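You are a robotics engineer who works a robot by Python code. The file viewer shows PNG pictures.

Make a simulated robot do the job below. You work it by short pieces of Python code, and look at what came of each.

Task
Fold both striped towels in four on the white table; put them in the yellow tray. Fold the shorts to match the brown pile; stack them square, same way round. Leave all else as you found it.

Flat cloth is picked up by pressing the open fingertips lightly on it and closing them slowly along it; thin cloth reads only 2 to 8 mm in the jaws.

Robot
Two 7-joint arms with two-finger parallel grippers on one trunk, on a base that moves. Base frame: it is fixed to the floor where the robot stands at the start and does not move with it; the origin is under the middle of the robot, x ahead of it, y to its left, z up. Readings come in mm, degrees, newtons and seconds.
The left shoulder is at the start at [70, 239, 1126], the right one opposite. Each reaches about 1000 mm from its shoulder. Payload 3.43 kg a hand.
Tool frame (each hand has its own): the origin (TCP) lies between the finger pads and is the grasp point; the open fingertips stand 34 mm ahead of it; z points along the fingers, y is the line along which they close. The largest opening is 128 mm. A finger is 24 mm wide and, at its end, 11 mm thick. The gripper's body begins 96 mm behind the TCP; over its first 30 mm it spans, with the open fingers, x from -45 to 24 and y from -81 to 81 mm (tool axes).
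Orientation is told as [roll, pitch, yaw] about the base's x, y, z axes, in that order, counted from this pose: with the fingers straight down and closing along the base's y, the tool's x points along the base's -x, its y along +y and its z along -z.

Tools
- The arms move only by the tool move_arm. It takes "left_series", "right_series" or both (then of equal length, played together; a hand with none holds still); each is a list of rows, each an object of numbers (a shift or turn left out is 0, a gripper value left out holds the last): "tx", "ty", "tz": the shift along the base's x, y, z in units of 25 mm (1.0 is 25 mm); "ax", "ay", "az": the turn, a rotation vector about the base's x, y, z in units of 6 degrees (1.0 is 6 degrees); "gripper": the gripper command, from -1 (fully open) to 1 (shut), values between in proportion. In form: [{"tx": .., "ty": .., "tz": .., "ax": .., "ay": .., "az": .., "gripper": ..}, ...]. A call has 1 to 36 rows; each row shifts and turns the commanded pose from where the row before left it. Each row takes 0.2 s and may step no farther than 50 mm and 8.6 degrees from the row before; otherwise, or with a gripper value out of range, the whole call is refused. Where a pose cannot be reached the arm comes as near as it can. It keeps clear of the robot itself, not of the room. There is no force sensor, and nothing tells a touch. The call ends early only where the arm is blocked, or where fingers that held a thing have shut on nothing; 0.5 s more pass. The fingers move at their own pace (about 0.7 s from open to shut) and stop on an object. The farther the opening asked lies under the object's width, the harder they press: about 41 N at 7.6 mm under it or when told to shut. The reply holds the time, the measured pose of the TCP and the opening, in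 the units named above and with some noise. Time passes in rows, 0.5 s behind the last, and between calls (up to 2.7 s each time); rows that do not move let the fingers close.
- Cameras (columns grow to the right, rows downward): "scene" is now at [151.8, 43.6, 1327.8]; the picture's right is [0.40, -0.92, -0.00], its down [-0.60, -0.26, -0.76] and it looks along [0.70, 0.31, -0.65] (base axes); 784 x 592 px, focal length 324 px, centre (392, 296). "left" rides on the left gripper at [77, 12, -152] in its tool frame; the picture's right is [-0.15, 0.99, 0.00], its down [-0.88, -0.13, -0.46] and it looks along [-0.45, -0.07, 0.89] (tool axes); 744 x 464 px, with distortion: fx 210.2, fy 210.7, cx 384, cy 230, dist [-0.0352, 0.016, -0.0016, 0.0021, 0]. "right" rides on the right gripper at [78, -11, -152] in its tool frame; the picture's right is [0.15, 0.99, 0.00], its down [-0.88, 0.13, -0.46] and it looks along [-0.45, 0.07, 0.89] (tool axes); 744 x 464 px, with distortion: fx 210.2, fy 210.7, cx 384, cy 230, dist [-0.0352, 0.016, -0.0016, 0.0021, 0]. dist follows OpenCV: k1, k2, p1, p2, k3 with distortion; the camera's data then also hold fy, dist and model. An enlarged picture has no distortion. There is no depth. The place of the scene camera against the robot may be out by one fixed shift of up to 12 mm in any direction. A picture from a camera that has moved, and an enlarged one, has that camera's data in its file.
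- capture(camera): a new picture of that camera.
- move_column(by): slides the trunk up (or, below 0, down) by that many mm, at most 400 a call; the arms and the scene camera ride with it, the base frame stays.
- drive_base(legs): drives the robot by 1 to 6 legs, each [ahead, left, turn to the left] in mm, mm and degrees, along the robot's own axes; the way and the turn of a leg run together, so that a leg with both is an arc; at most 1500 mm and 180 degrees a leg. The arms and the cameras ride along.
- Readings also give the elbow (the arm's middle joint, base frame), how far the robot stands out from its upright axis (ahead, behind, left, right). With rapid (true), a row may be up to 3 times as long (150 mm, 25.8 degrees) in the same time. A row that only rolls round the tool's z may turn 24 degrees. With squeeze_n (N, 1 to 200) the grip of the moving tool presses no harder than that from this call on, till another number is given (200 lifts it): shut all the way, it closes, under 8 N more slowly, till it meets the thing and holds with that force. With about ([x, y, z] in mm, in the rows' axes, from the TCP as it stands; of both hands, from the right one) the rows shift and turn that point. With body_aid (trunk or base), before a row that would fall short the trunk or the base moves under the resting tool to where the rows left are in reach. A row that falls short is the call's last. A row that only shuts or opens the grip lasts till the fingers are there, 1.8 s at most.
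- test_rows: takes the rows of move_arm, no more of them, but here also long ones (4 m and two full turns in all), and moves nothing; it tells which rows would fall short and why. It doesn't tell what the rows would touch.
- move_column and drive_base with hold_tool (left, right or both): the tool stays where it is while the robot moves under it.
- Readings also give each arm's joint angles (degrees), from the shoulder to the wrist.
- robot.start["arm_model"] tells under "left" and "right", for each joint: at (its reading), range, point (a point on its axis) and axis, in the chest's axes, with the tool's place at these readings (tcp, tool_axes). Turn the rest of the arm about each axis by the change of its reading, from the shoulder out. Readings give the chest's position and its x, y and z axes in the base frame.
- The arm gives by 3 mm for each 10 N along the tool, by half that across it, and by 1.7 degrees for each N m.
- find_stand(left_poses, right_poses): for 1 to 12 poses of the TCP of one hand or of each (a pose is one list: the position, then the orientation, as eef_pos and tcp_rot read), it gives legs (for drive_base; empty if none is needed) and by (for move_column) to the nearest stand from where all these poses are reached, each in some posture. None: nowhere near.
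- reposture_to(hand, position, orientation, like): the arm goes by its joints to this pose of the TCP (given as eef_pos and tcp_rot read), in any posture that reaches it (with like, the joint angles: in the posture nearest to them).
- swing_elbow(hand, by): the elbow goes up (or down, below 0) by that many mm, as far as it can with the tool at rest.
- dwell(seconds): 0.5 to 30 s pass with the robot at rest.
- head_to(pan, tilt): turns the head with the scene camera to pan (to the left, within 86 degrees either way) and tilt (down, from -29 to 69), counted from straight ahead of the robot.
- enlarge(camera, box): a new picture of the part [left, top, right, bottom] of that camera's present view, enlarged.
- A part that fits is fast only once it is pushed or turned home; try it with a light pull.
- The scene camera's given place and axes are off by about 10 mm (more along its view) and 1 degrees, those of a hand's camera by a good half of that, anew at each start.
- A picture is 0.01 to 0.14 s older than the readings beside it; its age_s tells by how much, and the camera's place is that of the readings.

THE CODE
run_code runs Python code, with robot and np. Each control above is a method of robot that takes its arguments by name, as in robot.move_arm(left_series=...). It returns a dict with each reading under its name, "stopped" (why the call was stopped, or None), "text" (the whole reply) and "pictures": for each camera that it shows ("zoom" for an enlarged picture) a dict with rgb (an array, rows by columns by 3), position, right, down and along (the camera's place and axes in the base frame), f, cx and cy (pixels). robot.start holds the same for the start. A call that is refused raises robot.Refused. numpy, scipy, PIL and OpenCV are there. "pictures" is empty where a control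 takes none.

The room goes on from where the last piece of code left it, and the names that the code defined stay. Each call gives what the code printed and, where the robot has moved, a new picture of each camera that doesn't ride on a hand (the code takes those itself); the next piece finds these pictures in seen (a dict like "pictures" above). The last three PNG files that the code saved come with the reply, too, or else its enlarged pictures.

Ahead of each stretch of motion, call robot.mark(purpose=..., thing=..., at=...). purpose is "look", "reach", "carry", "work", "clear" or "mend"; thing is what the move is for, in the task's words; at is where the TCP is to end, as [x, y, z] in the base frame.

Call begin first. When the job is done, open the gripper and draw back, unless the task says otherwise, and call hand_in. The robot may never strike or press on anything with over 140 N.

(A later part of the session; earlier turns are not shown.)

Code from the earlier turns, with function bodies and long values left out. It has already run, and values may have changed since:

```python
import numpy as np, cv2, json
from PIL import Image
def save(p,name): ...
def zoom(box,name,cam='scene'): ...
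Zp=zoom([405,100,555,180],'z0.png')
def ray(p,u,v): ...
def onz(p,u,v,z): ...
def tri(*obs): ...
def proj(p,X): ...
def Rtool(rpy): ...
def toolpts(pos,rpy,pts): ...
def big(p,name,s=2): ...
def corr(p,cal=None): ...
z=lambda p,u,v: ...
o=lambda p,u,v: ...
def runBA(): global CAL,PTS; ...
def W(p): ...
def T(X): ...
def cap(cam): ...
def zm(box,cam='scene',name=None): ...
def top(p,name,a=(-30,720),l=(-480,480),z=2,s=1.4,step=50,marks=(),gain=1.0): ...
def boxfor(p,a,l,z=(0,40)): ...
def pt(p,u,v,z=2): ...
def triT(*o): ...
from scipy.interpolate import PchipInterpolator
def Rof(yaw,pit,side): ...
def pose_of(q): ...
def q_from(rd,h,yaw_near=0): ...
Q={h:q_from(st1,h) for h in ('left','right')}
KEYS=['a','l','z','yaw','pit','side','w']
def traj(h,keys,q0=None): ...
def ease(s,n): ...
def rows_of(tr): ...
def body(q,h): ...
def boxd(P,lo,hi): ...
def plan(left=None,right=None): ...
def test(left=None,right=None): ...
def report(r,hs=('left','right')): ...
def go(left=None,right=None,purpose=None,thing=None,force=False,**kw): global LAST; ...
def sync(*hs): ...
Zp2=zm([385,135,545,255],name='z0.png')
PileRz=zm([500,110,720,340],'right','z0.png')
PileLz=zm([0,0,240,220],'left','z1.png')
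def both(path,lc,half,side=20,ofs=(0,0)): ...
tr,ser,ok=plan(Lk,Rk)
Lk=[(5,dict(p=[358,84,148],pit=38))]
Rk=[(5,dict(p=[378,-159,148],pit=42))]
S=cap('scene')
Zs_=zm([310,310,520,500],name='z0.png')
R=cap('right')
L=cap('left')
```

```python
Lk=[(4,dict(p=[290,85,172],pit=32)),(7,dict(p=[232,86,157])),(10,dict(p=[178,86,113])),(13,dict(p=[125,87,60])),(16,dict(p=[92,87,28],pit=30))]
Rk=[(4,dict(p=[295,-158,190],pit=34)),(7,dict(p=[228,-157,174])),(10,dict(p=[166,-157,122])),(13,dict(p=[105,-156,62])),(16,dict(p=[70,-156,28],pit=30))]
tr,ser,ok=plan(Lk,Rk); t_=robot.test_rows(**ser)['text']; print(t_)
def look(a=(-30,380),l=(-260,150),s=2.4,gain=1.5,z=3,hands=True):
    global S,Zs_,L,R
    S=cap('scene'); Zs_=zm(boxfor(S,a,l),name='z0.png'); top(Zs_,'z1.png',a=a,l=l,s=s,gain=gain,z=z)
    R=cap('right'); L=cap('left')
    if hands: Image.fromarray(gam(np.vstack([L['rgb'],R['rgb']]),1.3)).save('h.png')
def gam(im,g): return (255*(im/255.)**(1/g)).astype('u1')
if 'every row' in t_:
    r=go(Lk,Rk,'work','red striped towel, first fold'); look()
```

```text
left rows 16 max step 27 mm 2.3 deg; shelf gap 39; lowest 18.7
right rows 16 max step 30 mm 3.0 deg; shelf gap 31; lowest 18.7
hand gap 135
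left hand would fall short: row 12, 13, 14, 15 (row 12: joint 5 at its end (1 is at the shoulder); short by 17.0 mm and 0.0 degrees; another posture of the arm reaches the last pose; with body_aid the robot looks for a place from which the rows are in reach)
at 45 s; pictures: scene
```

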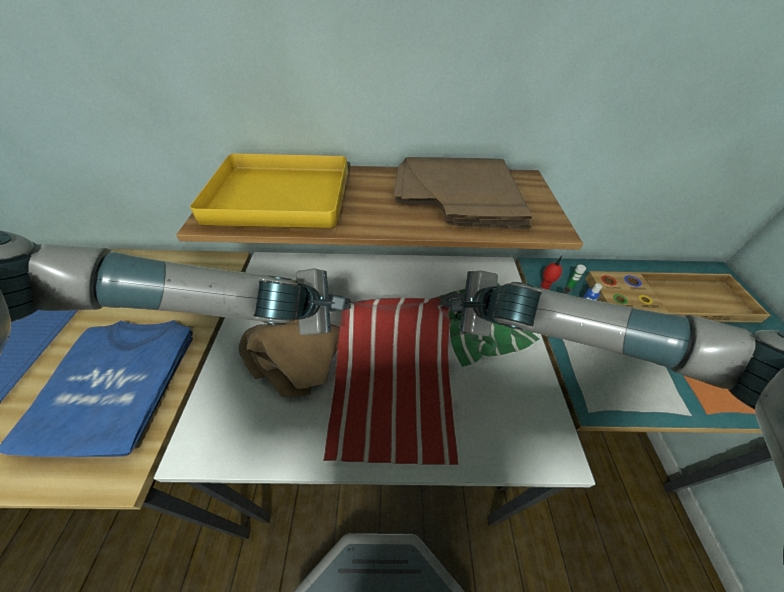

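```python
Lk=[(4,dict(p=[290,85,172],pit=27)),(7,dict(p=[232,86,157],pit=22)),(10,dict(p=[178,86,113],pit=20)),(13,dict(p=[125,87,60],pit=19)),(16,dict(p=[92,87,28],pit=18,side=-15))]
Rk=[(4,dict(p=[295,-158,190],pit=30)),(7,dict(p=[228,-157,174],pit=24)),(10,dict(p=[166,-157,122],pit=21)),(13,dict(p=[105,-156,62],pit=20)),(16,dict(p=[70,-156,28],pit=18,side=15))]
def tgo(left=None,right=None,purpose=None,thing=None,**kw):
    tr,ser,ok=plan(left,right); n=len(next(iter(ser.values())))
    t_=robot.test_rows(**{k:v[:36] for k,v in ser.items()})['text']
    if 'every row is in reach' not in t_ or not ok: print(t_); raise Exception('not run')
    import io,contextlib
    return go(left,right,purpose,thing,**kw)
r=tgo(Lk,Rk,'work','red striped towel, first fold'); look()
```

```text
left rows 16 max step 26 mm 3.2 deg; shelf gap 39; lowest 21.6
right rows 16 max step 30 mm 3.4 deg; shelf gap 31; lowest 21.6
hand gap 115
left rows 16 max step 26 mm 3.2 deg; shelf gap 39; lowest 21.6
right rows 16 max step 30 mm 3.4 deg; shelf gap 31; lowest 21.6
hand gap 115
t 49.0
left cmd [ 92.  87.  28.  90.  18. -15.   0.] 
   err [ 0.2  0.7  0.8 -0.5 -0.4 -0.3] w 2.4 j [64.1, 37.5, -118.4, 130.3, -159.5, 65.0, 23.1] elbow [ 70. 470. 396.]
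right cmd [  70. -156.   28.  -90.   18.   15.    0.] 
   err [-0.1  0.6  0.8 -0.2 -0.2  0.4] w 1.8 j [43.2, 50.2, -95.6, 134.1, -159.7, 67.7, 3.9] elbow [ -41. -557.  344.]
at 49 s; pictures: scene, z0.png, z1.png, h.png
```

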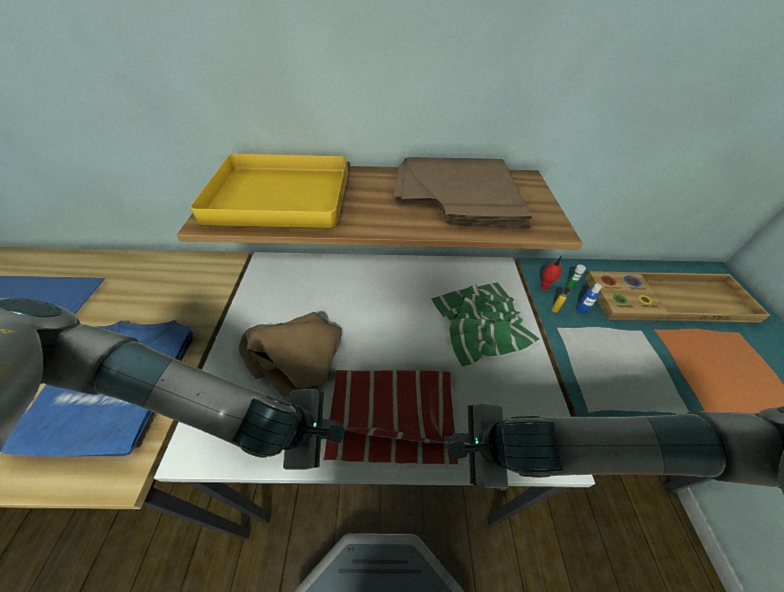

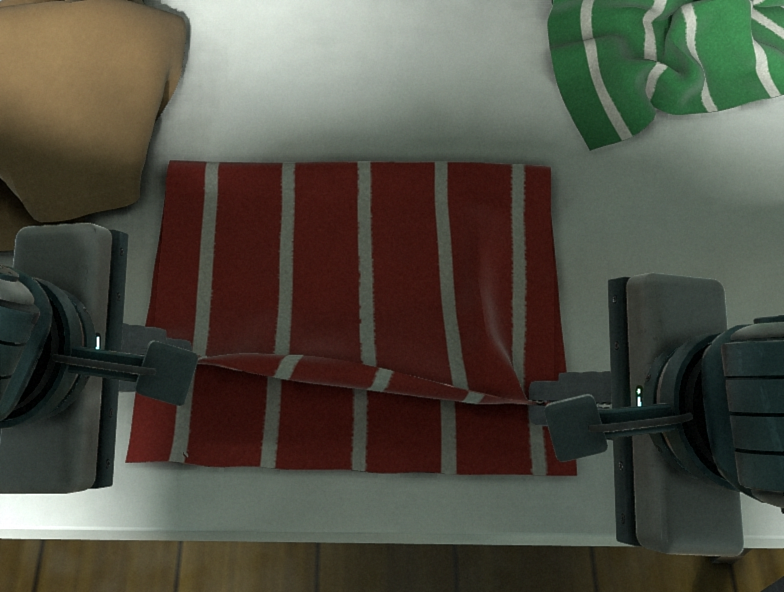

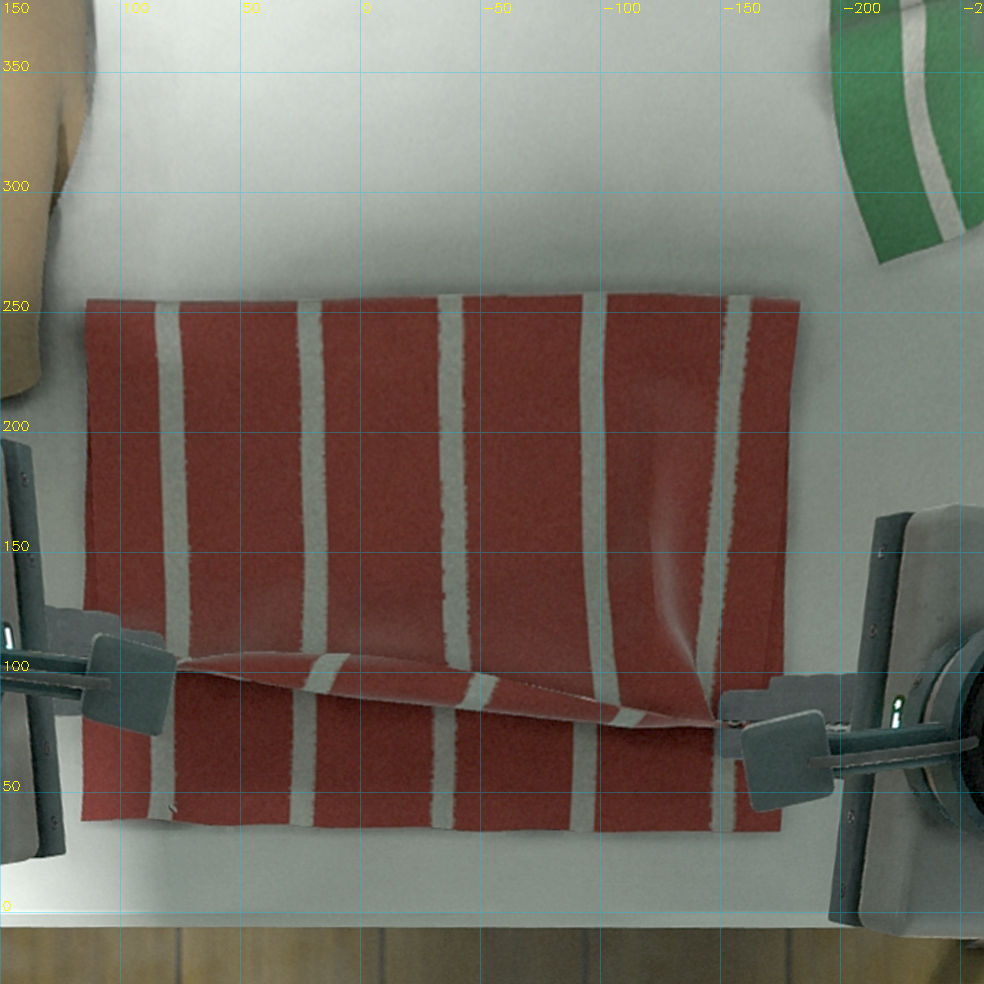

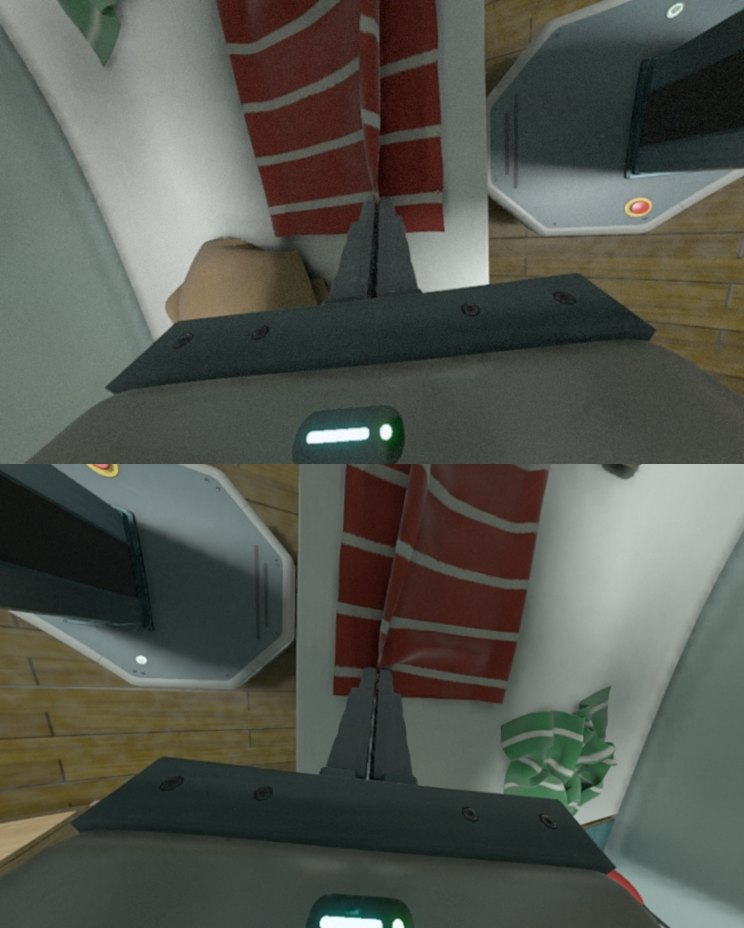

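```python
Lk=[(3,dict(p=[76,89,9.5]))]; Rk=[(3,dict(p=[55,-158,9.5]))]
r=go(Lk,Rk,'work','red striped towel, first fold')
Lk=[(2,dict(d=[0,0,4],w=26)),(4,dict(d=[-3,2,14],w=44)),(8,dict(d=[-12,5,60],pit=10))]; Rk=[(2,dict(d=[0,0,4],w=26)),(4,dict(d=[-3,-2,14],w=44)),(8,dict(d=[-5,-5,60],pit=10))]
r=go(Lk,Rk,'clear','red striped towel'); look()
```

```text
left rows 3 max step 8 mm 0.0 deg; shelf gap 279; lowest 3.1
right rows 3 max step 8 mm 0.0 deg; shelf gap 300; lowest 3.1
hand gap 115
t 50.3
left cmd [ 76.   89.    9.5  90.   18.  -15.    0. ] 
   err [ 0.3  0.7  1.  -0.4 -0.3 -0.4] w 2.4 j [61.5, 37.5, -119.6, 129.8, -163.3, 65.2, 24.3] elbow [ 61. 470. 380.]
right cmd [  55.  -158.     9.5  -90.    18.    15.     0. ] 
   err [-0.5  1.1  0.5 -0.1 -0.2  0.5] w 1.8 j [40.2, 50.3, -96.3, 133.1, -163.5, 66.6, 4.5] elbow [ -55. -557.  334.]
left rows 8 max step 20 mm 3.1 deg; shelf gap 273; lowest 2.3
right rows 8 max step 20 mm 3.1 deg; shelf gap 287; lowest 2.3
hand gap 119
t 53.3
left cmd [ 61.   96.   87.5  90.   10.  -15.   44. ] 
   err [ 0.8  0.7  0.4 -0.3 -0.3 -0.4] w 44.4 j [72.5, 40.0, -117.7, 138.3, -144.2, 64.9, 21.3] elbow [ 82. 484. 446.]
right cmd [  47.  -165.    87.5  -90.    10.    15.    44. ] 
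   err [-0.4  0.6  0.9 -0.1 -0.2  0.5] w 43.8 j [51.2, 53.1, -93.8, 141.4, -142.2, 71.9, 2.2] elbow [ -25. -571.  384.]
at 53 s; pictures: scene, z0.png, z1.png, h.png
```

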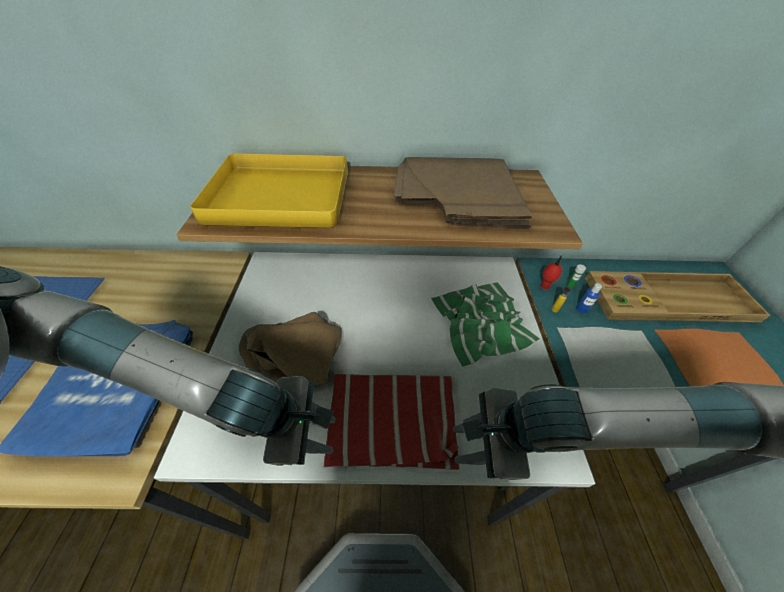

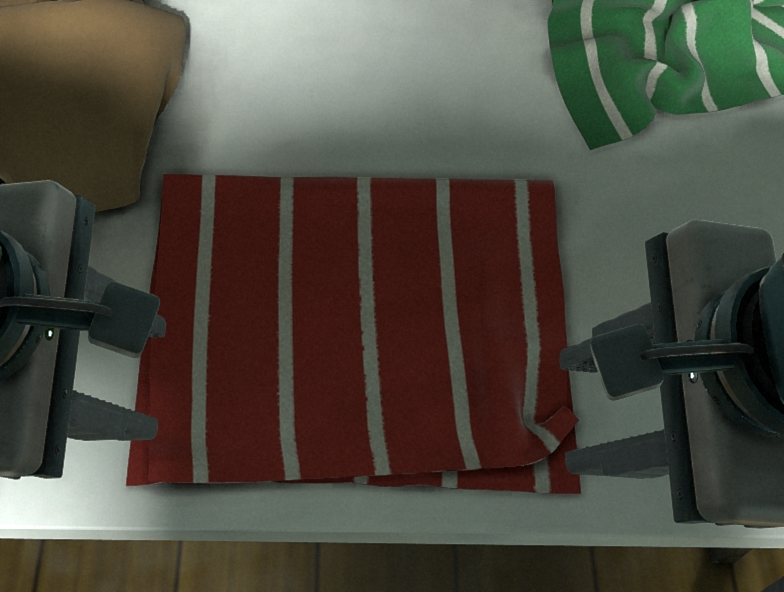

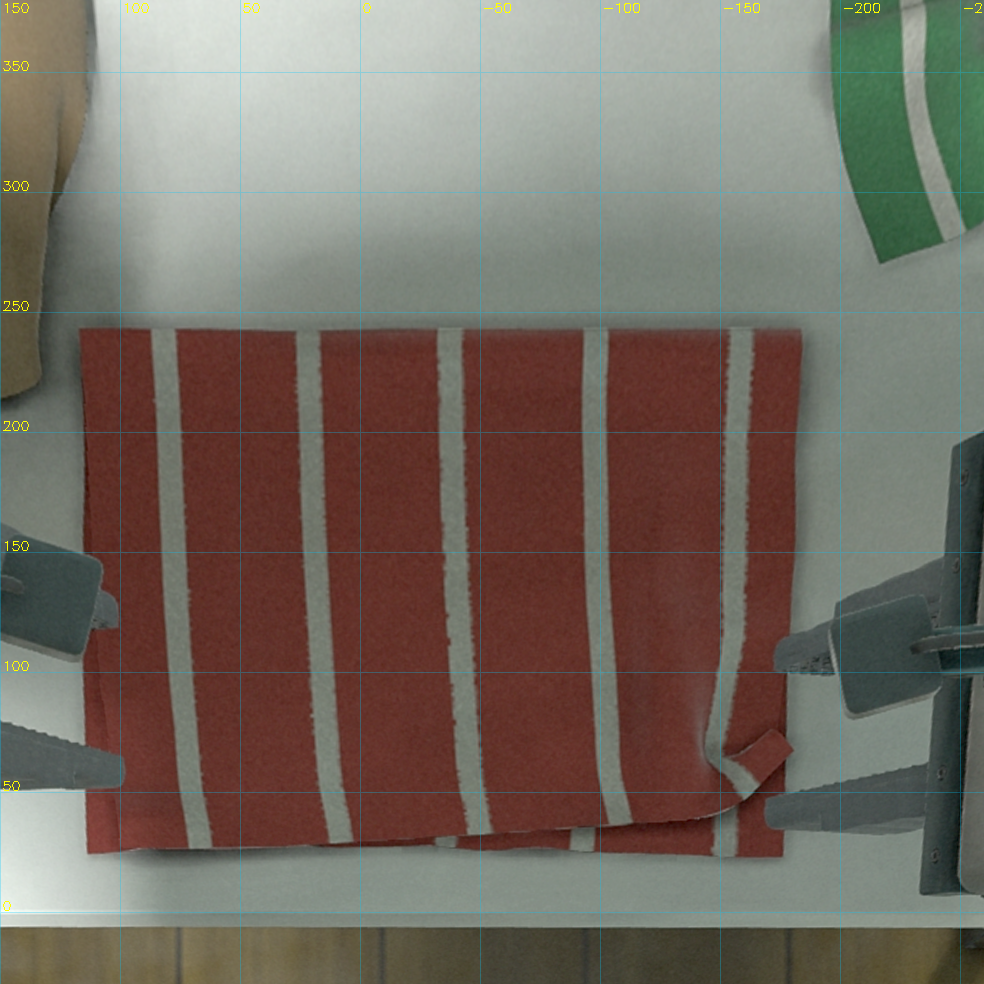

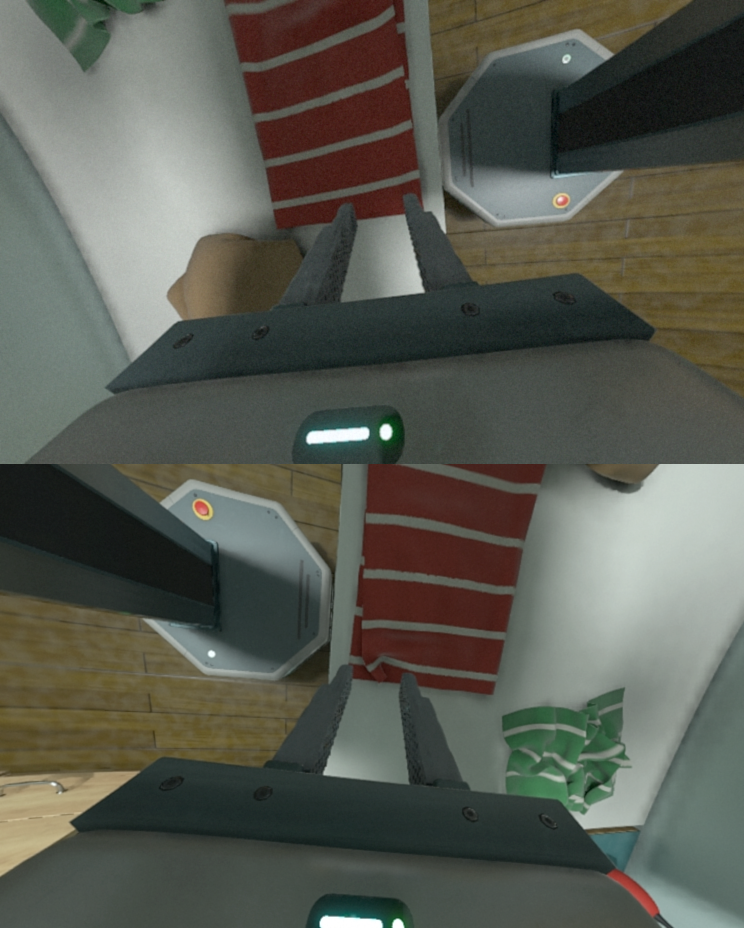

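```python
def zg(box,cam,name,g=1.7):
    p=zm(box,cam); Image.fromarray(gam(p['rgb'],g)).save(name); return p
Z1=zg([415,420,485,475],'scene','z0.png'); Z2=zg([335,160,435,235],'right','z1.png')
```

```text
at 53 s; pictures: z0.png, z1.png
```

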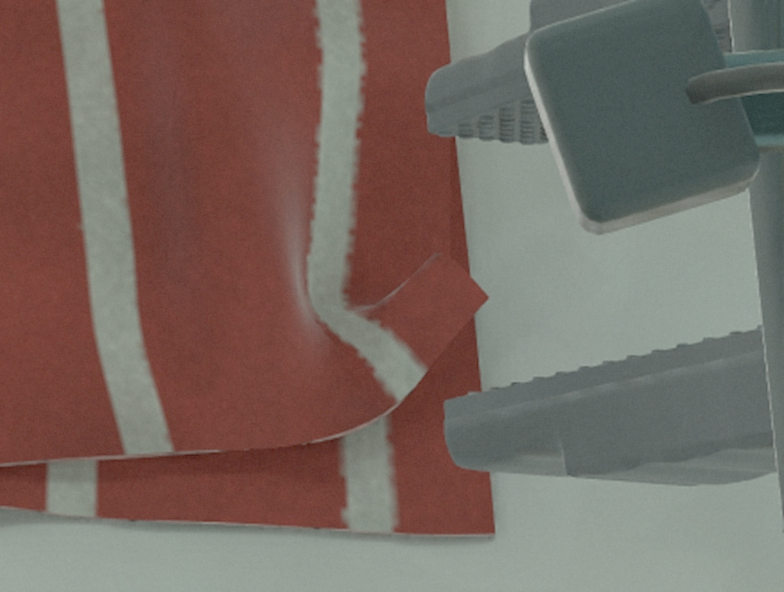

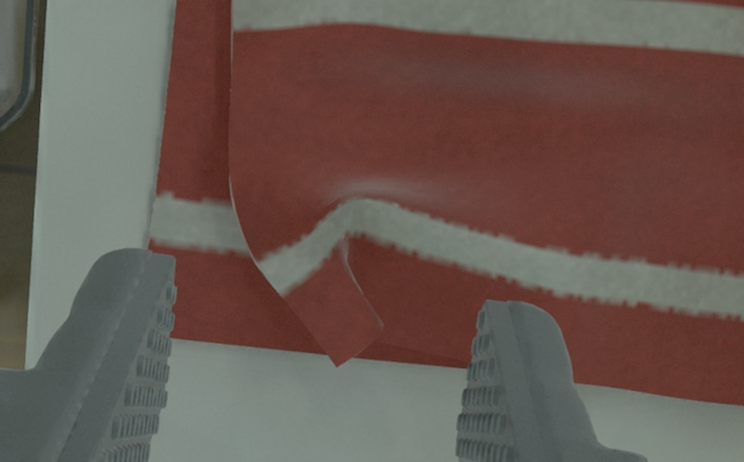

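```python
print(triT((Z1,488,297),(Z2,337,367)),triT((Z1,437,253),(Z2,383,326)),triT((Z1,494,535),(Z2,168,340)))
Rk=[(4,dict(p=[58,-167,22],pit=0,side=0,w=60)),(6,dict(z=4)),(7,dict(a=55,z=3.3)),(12,dict(p=[12,-166,3.3])),(15,dict(p=[5,-180,45]))]
r=tgo(None,Rk,'mend','red striped towel, pleat at the corner'); look()
```

```text
(array([  62.4, -176.9,   20. ]), [0.4, 0.4]) (array([  70.8, -167.6,   20.2]), [0.4, 0.4]) (array([  30.6, -181.7,  -27.9]), [0.9, 0.9])
right rows 15 max step 20 mm 7.0 deg; shelf gap 256; lowest 3.3
hand gap 96
right rows 15 max step 20 mm 7.0 deg; shelf gap 256; lowest 3.3
hand gap 96
t 56.9
right cmd [   5. -180.   45.  -90.    0.    0.   60.] 
   err [-0.4  0.4  0.9 -0.1  0.   0.3] w 59.5 j [52.3, 43.1, -98.9, 136.6, -134.5, 87.2, 7.0] elbow [  18. -517.  354.]
at 57 s; pictures: scene, z0.png, z1.png, h.png
```

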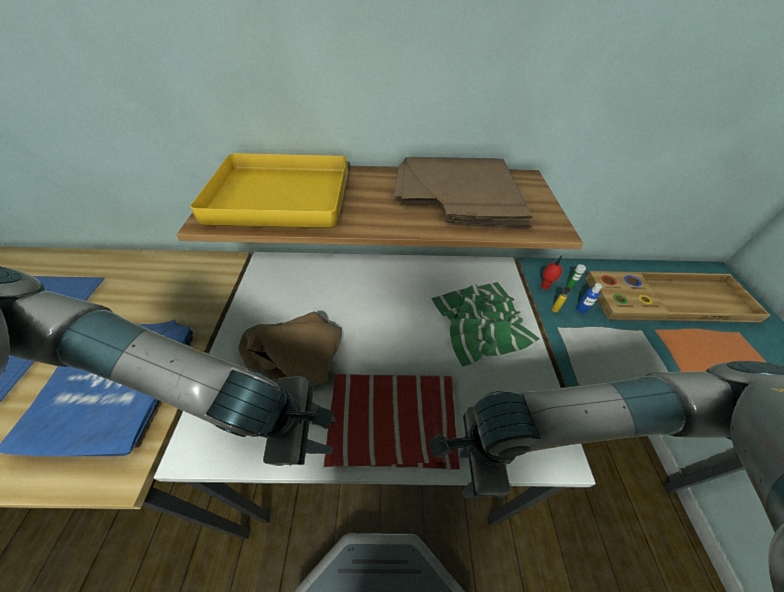

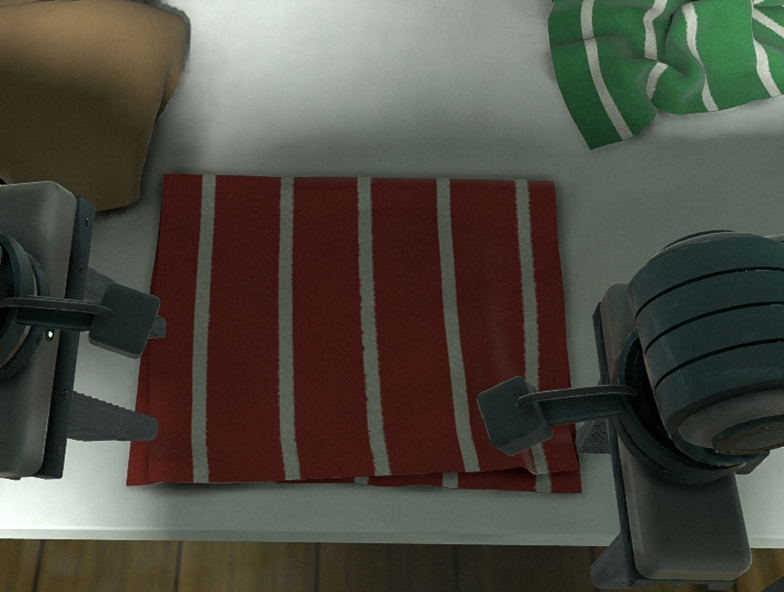

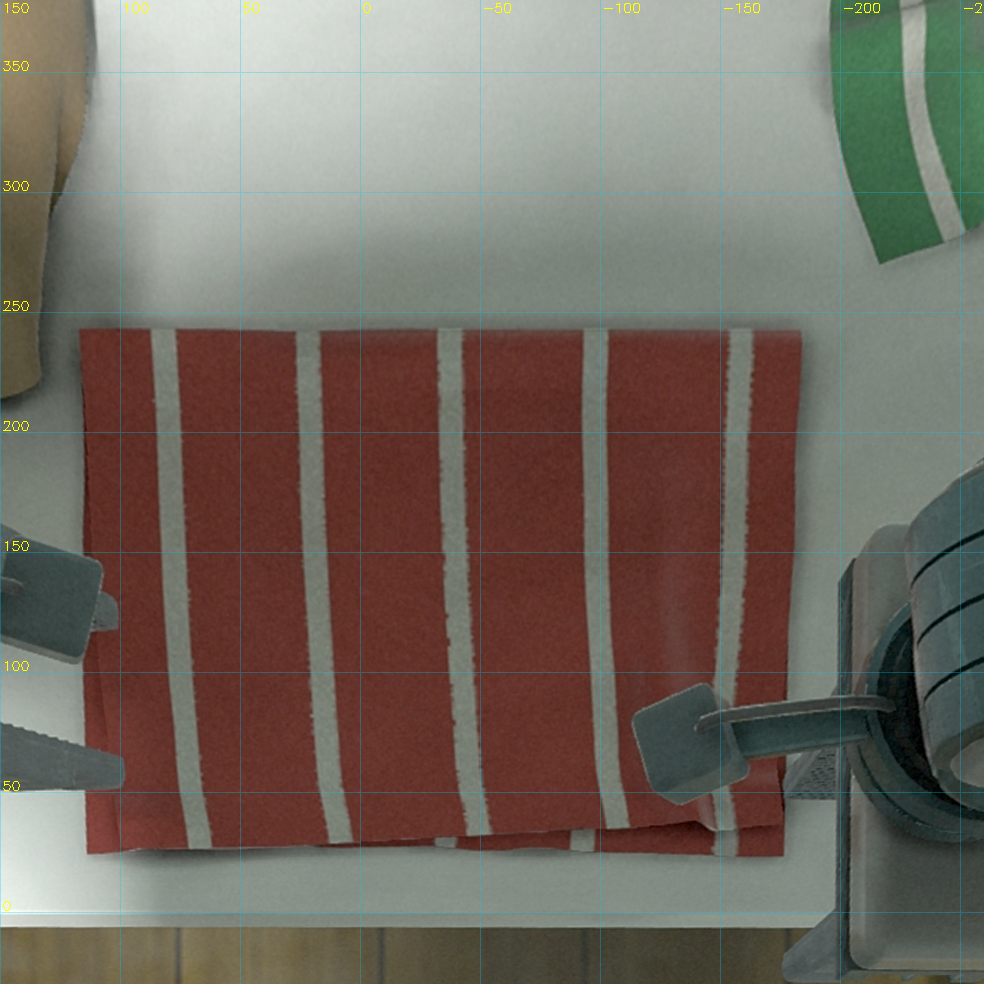

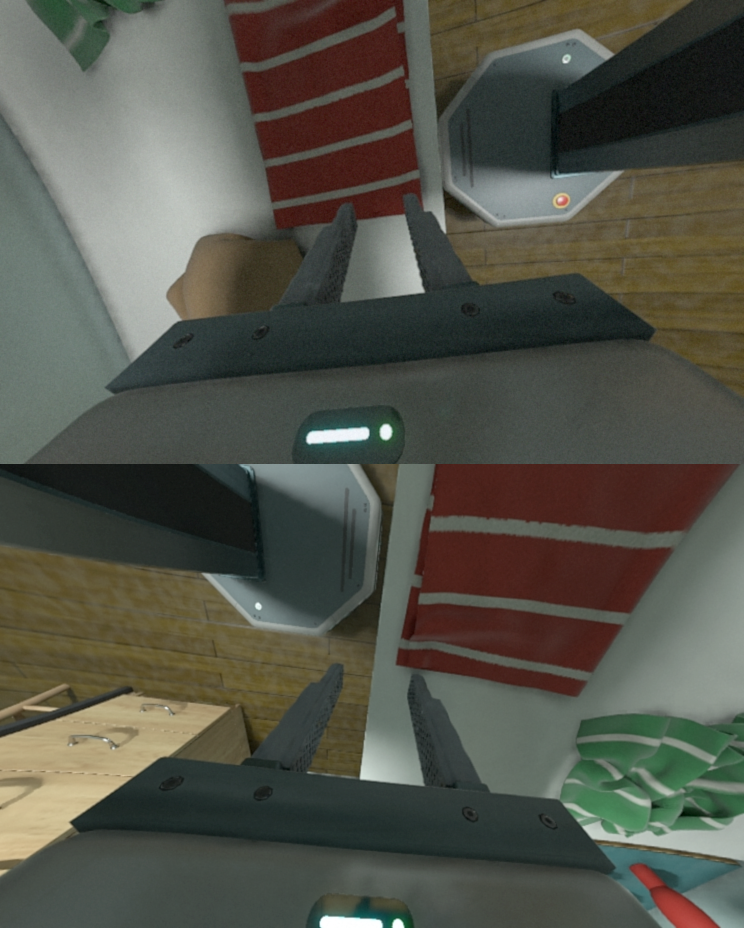

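```python
Rk=[(2,dict(p=[30,-185,70])),(11,dict(p=[205,-165,55],yaw=-14,pit=-13,w=34)),(14,dict(p=[219,-158,22],yaw=0,pit=-15,w=31)),(17,dict(z=6)),(19,dict(z=2.9))]
Lk=[(3,dict(p=[55,80,85],yaw=105)),(14,dict(p=[58,-145,35],yaw=178,pit=16,side=0,w=31)),(17,dict(p=[58,-153,7],yaw=180)),(19,dict(z=3.1))]
r=tgo(Lk,Rk,'reach','red striped towel, right edge')
r=go([(4,dict(w=14)),(5,dict(w=0)),(6,dict())],[(4,dict(w=14)),(5,dict(w=0)),(6,dict())])
def hz(box=(290,130,470,270),g=1.6):
    global ZL,ZR
    ZL=zm(box,'left');ZR=zm(box,'right'); Image.fromarray(gam(np.vstack([ZL['rgb'],ZR['rgb']]),g)).save('hz.png')
hz()
```

```text
left rows 19 max step 29 mm 8.5 deg; shelf gap 271; lowest -0.2
right rows 19 max step 25 mm 11.6 deg; shelf gap 30; lowest -0.2
hand gap 28
every row is in reach
Traceback (most recent call last):
  File "code35", line 4, in <module>
    r=tgo(Lk,Rk,'reach','red striped towel, right edge')
  File "code31", line 7, in tgo
    if 'every row is in reach' not in t_ or not ok: print(t_); raise Exception('not run')
                                                               ^^^^^^^^^^^^^^^^^^^^^^^^^^
Exception: not run
at 57 s; pictures: scene
```

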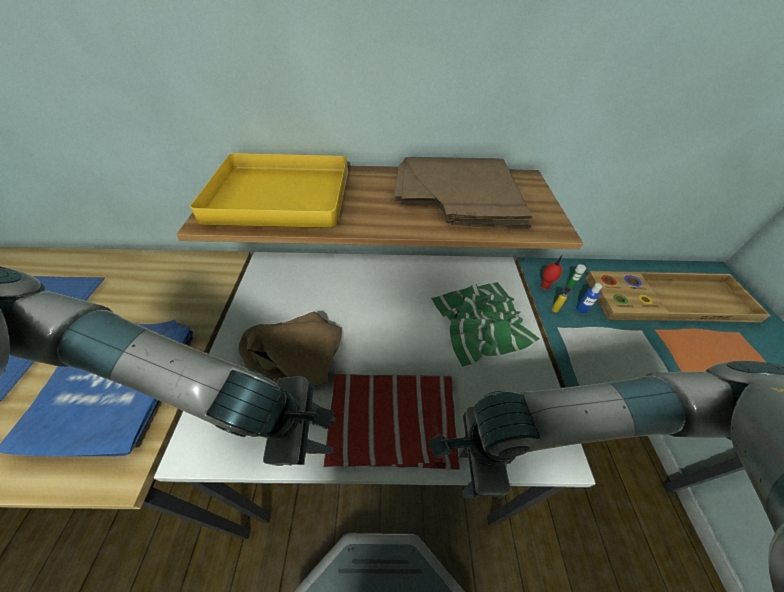

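```python
def traj(h,keys,q0=None):
    q=(Q[h] if q0 is None else q0).copy(); ts=[0]; qs=[q.copy()]; m=[np.ones(7,bool)]
    for t,d in keys:
        q=q.copy(); mm=np.array([1,1,1,0,0,0,1],bool)
        if not d: mm[:]=True
        for k,v in d.items():
            if k=='p': q[:3]=v
            elif k=='d': q[:3]+=v
            elif k=='hold': mm[:]=True
            else: q[KEYS.index(k)]=v; mm[KEYS.index(k)]=True
        ts.append(t); qs.append(q); m.append(mm)
    ts=np.array(ts,float); qs=np.array(qs); m=np.array(m); n=int(ts[-1]); tt=np.arange(n+1); out=np.zeros((n+1,7))
    for c in range(7):
        t_,v_=ts[m[:,c]],qs[m[:,c],c]; k=int(t_[-1]); out[:,c]=v_[-1]
        if len(t_)==1: continue
        if c==6: out[:,c]=np.interp(tt,t_,v_)
        elif len(t_)==2: out[:k+1,c]=v_[0]+ease(tt[:k+1]/k,k)*(v_[1]-v_[0])
        else: out[:k+1,c]=PchipInterpolator(t_,v_)(tt[:k+1])
    return out
import io,contextlib
def tgo(left=None,right=None,purpose=None,thing=None,**kw):
    buf=io.StringIO()
    with contextlib.redirect_stdout(buf): tr,ser,ok=plan(left,right)
    t_=robot.test_rows(**{k:v[:36] for k,v in ser.items()})['text']
    if 'every row is in reach' not in t_ or not ok: print(buf.getvalue(),t_); raise Exception('not run')
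    return go(left,right,purpose,thing,**kw)
def hz(box=(290,130,470,270),g=1.6):
    global ZL,ZR
    ZL=zm(box,'left');ZR=zm(box,'right'); Image.fromarray(gam(np.vstack([ZL['rgb'],ZR['rgb']]),g)).save('hz.png')
CLOSE=[(4,dict(w=14)),(5,dict(w=0)),(6,dict())]
Rk=[(2,dict(p=[30,-185,70])),(10,dict(p=[205,-165,55],w=34)),(14,dict(p=[219,-158,22],yaw=0,pit=-15,w=31)),(17,dict(z=6)),(19,dict(z=2.9))]
Lk=[(3,dict(p=[55,80,85])),(14,dict(p=[58,-145,35],yaw=180,pit=16,side=0,w=31)),(17,dict(p=[58,-153,7])),(19,dict(z=3.1))]
r=tgo(Lk,Rk,'reach','red striped towel, right edge')
r=go(CLOSE,CLOSE)
hz()
```

```text
left rows 19 max step 29 mm 7.2 deg; shelf gap 272; lowest -0.2
right rows 19 max step 29 mm 7.4 deg; shelf gap 30; lowest -0.2
hand gap 29
t 61.1
left cmd [  58.  -153.     3.1  180.    16.     0.    31. ] 
   err [ 0.8 -0.8  2.3 -0.4  0.4  0.1] w 30.4 j [53.1, -4.7, -106.6, 102.2, -143.9, 93.8, 112.8] elbow [ 89. 164. 302.]
right cmd [ 219.  -158.     2.9    0.   -15.     0.    31. ] 
   err [-0.7  0.1  2.  -0.3 -0.3  0.1] w 30.8 j [66.6, 27.4, -99.8, 84.0, -96.1, 75.7, -121.6] elbow [ 116. -416.  404.]
left rows 6 max step 0 mm 0.0 deg; shelf gap 286; lowest -0.2
right rows 6 max step 0 mm 0.0 deg; shelf gap 30; lowest -0.2
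hand gap 40
t 67.9
left cmd [  58.  -153.     3.1  180.    16.     0.     0. ] 
   err [ 1.2 -1.5  2.4 -0.6  0.4 -0.2] w 3.5 j [53.1, -4.7, -106.5, 102.3, -143.9, 93.6, 112.7] elbow [ 89. 165. 302.]
right cmd [ 219.  -158.     2.9    0.   -15.     0.     0. ] 
   err [-0.8 -0.1  2.3 -0.3 -0.6 -0.1] w 3.5 j [66.6, 27.2, -99.8, 83.8, -95.9, 76.0, -121.7] elbow [ 117. -415.  402.]
at 68 s; pictures: scene, hz.png
```

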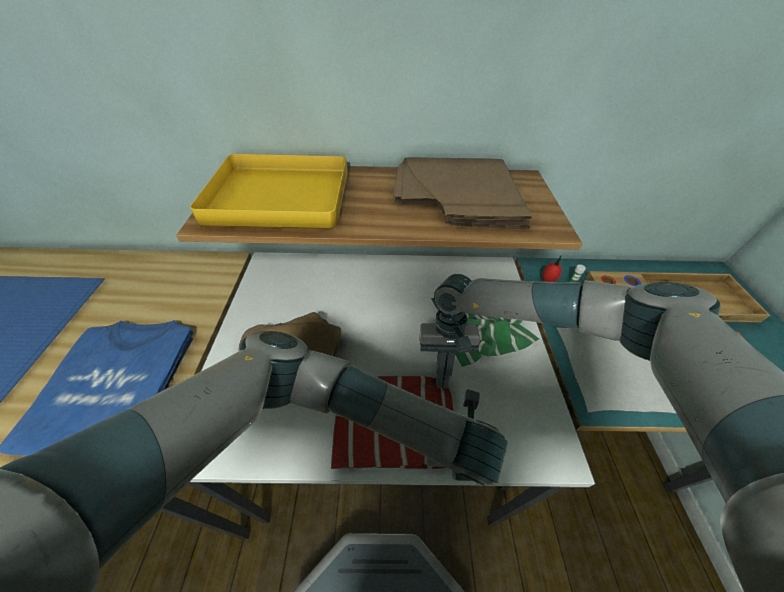

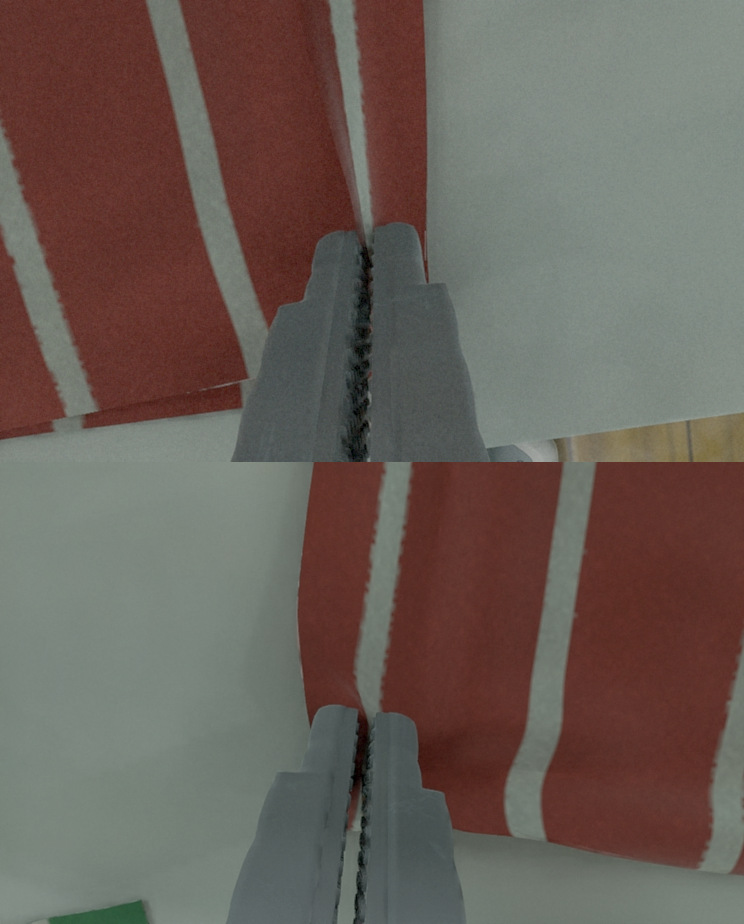

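```python
look(a=(-30,300),l=(-220,150),s=2.6)
def pair(path,aL,aR,dl=(0,0)):
    Lk=[(t,dict(p=[aL,l+dl[0],z],**k)) for t,l,z,k in path]; Rk=[(t,dict(p=[aR,l+dl[1],z],**k)) for t,l,z,k in path]; return Lk,Rk
```

```text
at 68 s; pictures: z0.png, z1.png, h.png
```

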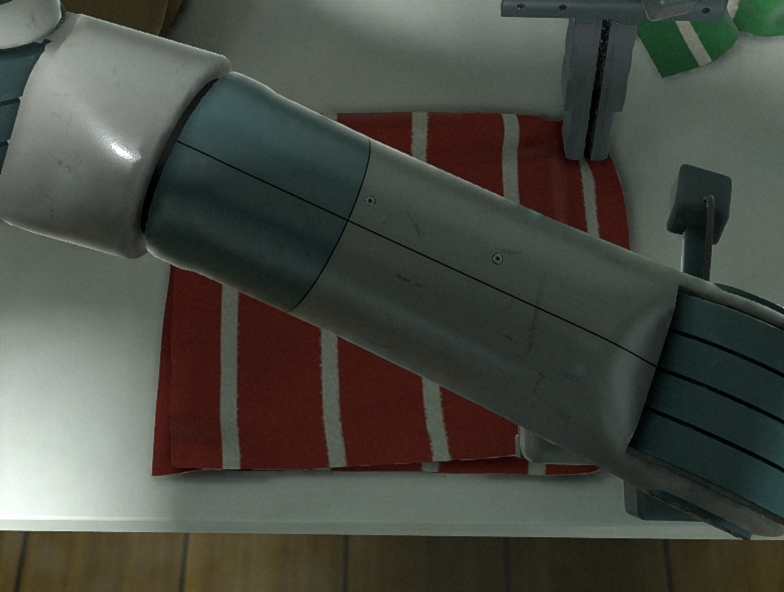

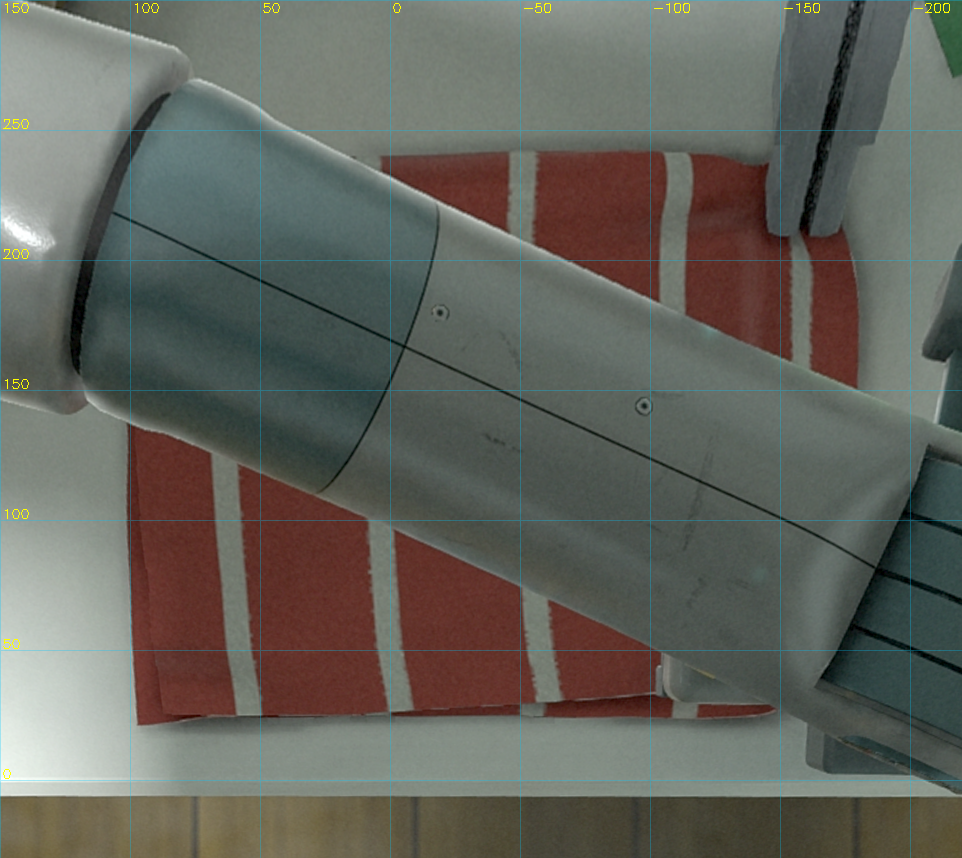

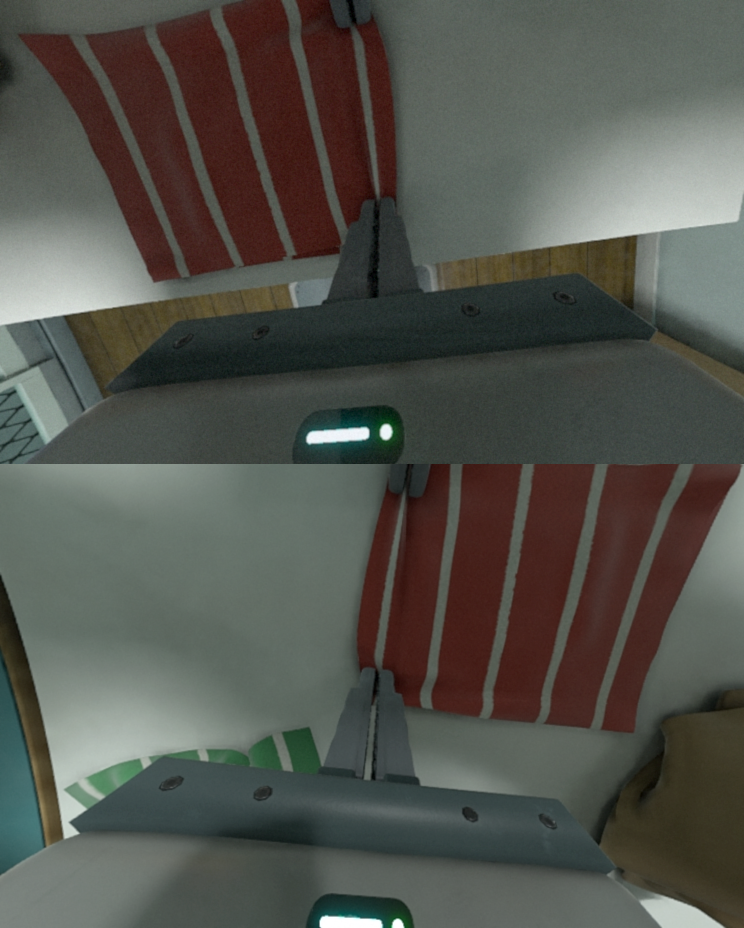

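```python
Lk,Rk=pair([(3,-128,42,{}),(6,-85,88,{}),(9,-40,103,{}),(12,3,74,{}),(15,36,42,{}),(17,50,25,{})],58,219,dl=(0,2))
Lk[-1][1].update(side=-14); Rk[-1][1].update(side=-6); Rk[3][1].update(pit=-13); Rk[-1][1].update(pit=-13)
r=tgo(Lk,Rk,'work','red striped towel, second fold'); look(a=(-30,300),l=(-150,180),s=2.6)
```

```text
left rows 17 max step 23 mm 0.9 deg; shelf gap 270; lowest -0.2
right rows 17 max step 23 mm 0.5 deg; shelf gap 30; lowest -0.2
hand gap 34
t 72.9
left cmd [ 58.  50.  25. 180.  16. -14.   0.] 
   err [ 1.1  0.2  0.8 -0.2  0.3 -0.1] w 3.5 j [53.5, 33.3, -108.4, 131.6, -158.8, 76.3, 109.0] elbow [ 50. 440. 334.]
right cmd [219.  52.  25.   0. -13.  -6.   0.] 
   err [-0.5  0.7 -0.  -0.2 -0.3  0.2] w 1.4 j [68.4, -0.2, -101.3, 67.5, -95.7, 81.7, -109.6] elbow [ 151. -214.  402.]
at 73 s; pictures: scene, z0.png, z1.png, h.png
```

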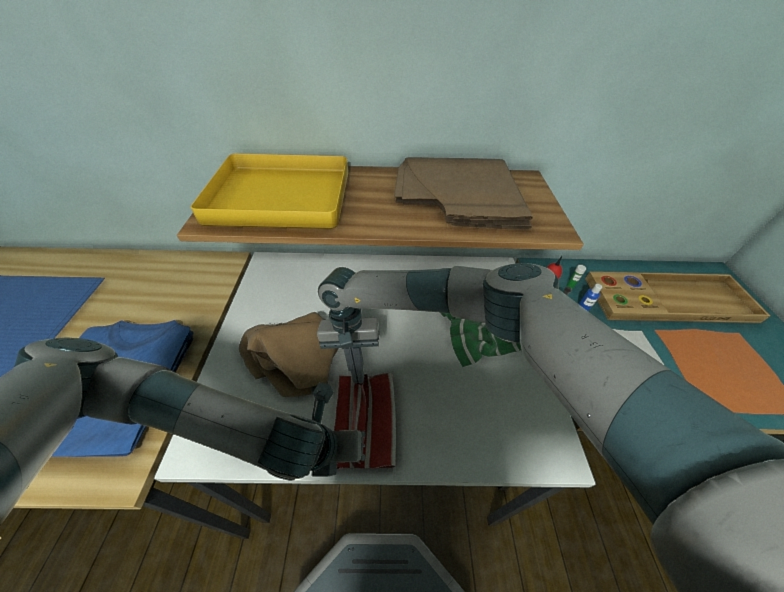

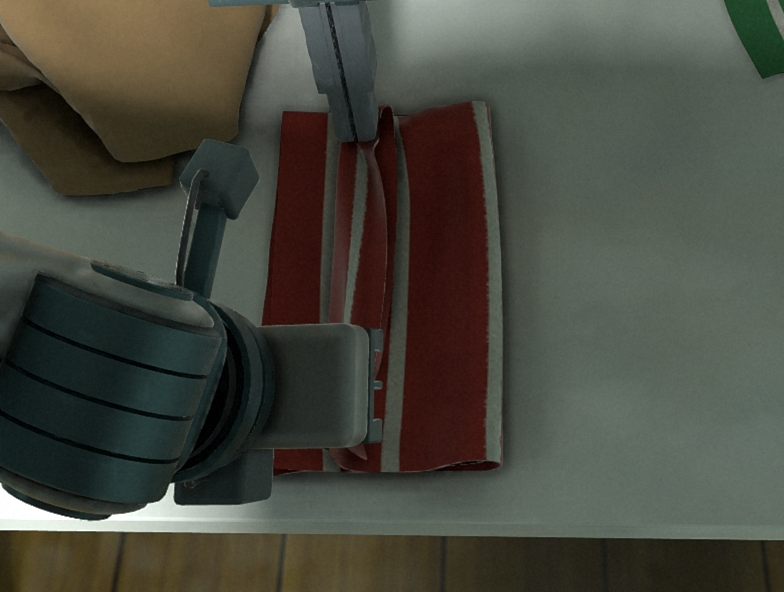

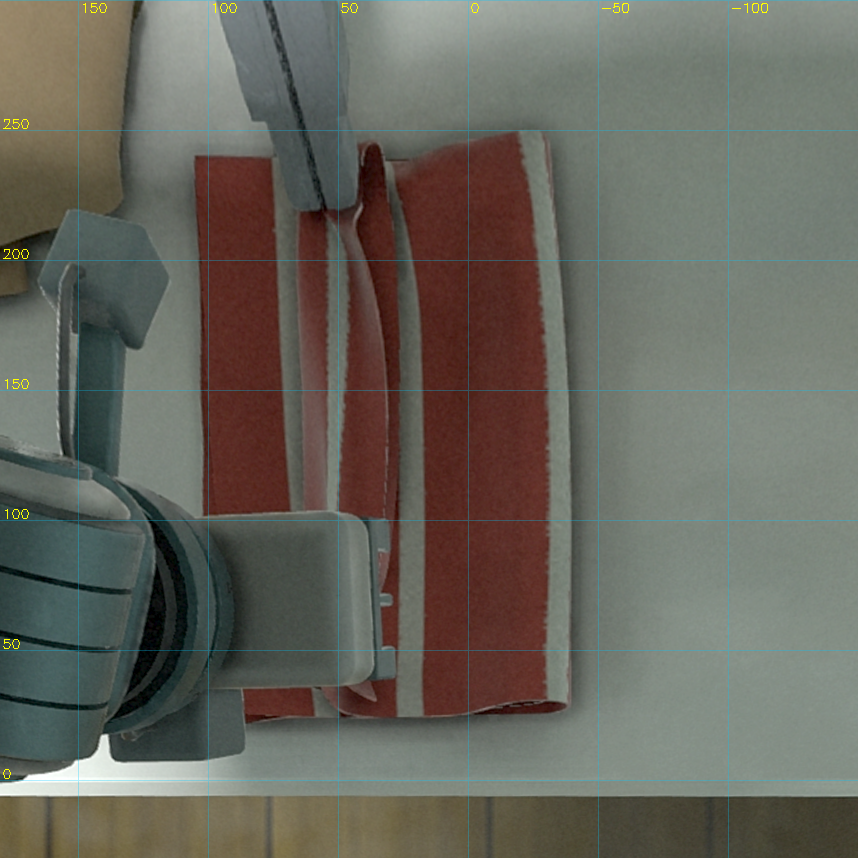

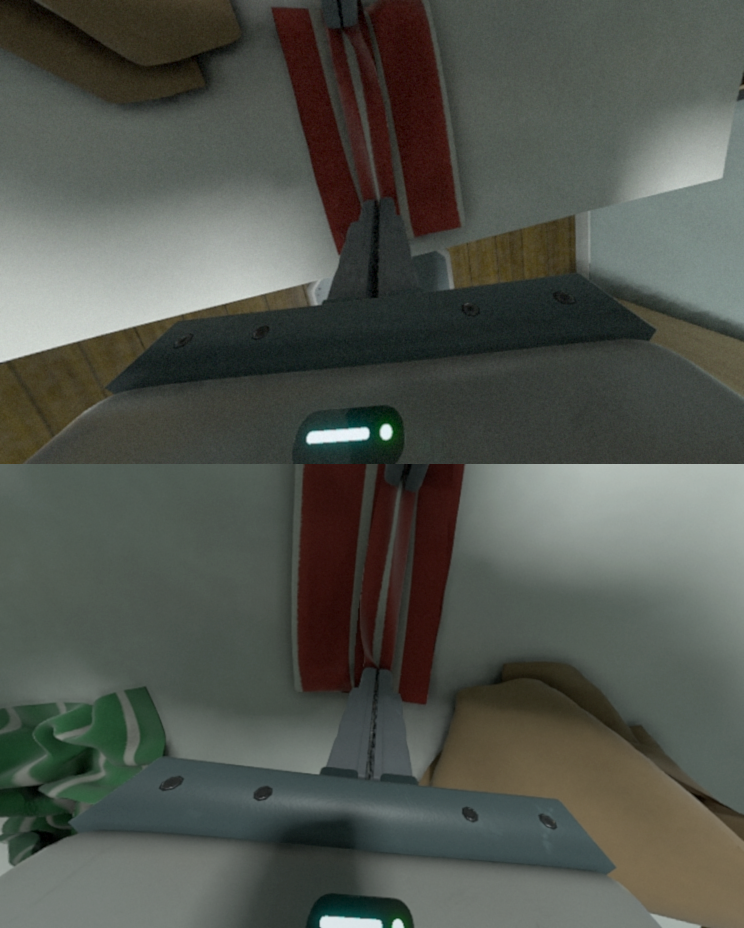

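```python
Lk=[(3,dict(p=[58,60,11])),(4,dict()),(6,dict(d=[0,0,4],w=26)),(8,dict(d=[0,3,14],w=46)),(12,dict(d=[0,0,50],side=-5))]
Rk=[(3,dict(p=[219,62,9.5])),(4,dict()),(6,dict(d=[0,0,3],w=26)),(8,dict(d=[0,3,14],w=46)),(12,dict(d=[0,0,50],side=-3))]
r=tgo(Lk,Rk,'work','red striped towel, second fold'); look(a=(-30,300),l=(-150,180),s=2.6)
```

```text
left rows 12 max step 15 mm 1.8 deg; shelf gap 271; lowest 4.8
right rows 12 max step 15 mm 0.6 deg; shelf gap 40; lowest 5.7
hand gap 33
t 75.9
left cmd [ 58.  63.  79. 180.  16.  -5.  46.] 
   err [ 0.9 -0.5  0.5 -0.5  0.2 -0.4] w 45.8 j [59.7, 28.1, -106.7, 137.4, -147.8, 91.9, 112.3] elbow [ 90. 406. 358.]
right cmd [219.   65.   76.5   0.  -13.   -3.   46. ] 
   err [ 0.1  0.7  0.1  0.  -0.4 -0.1] w 46.5 j [72.0, 1.5, -98.4, 73.3, -93.2, 83.4, -107.2] elbow [ 162. -227.  428.]
at 76 s; pictures: scene, z0.png, z1.png, h.png
```

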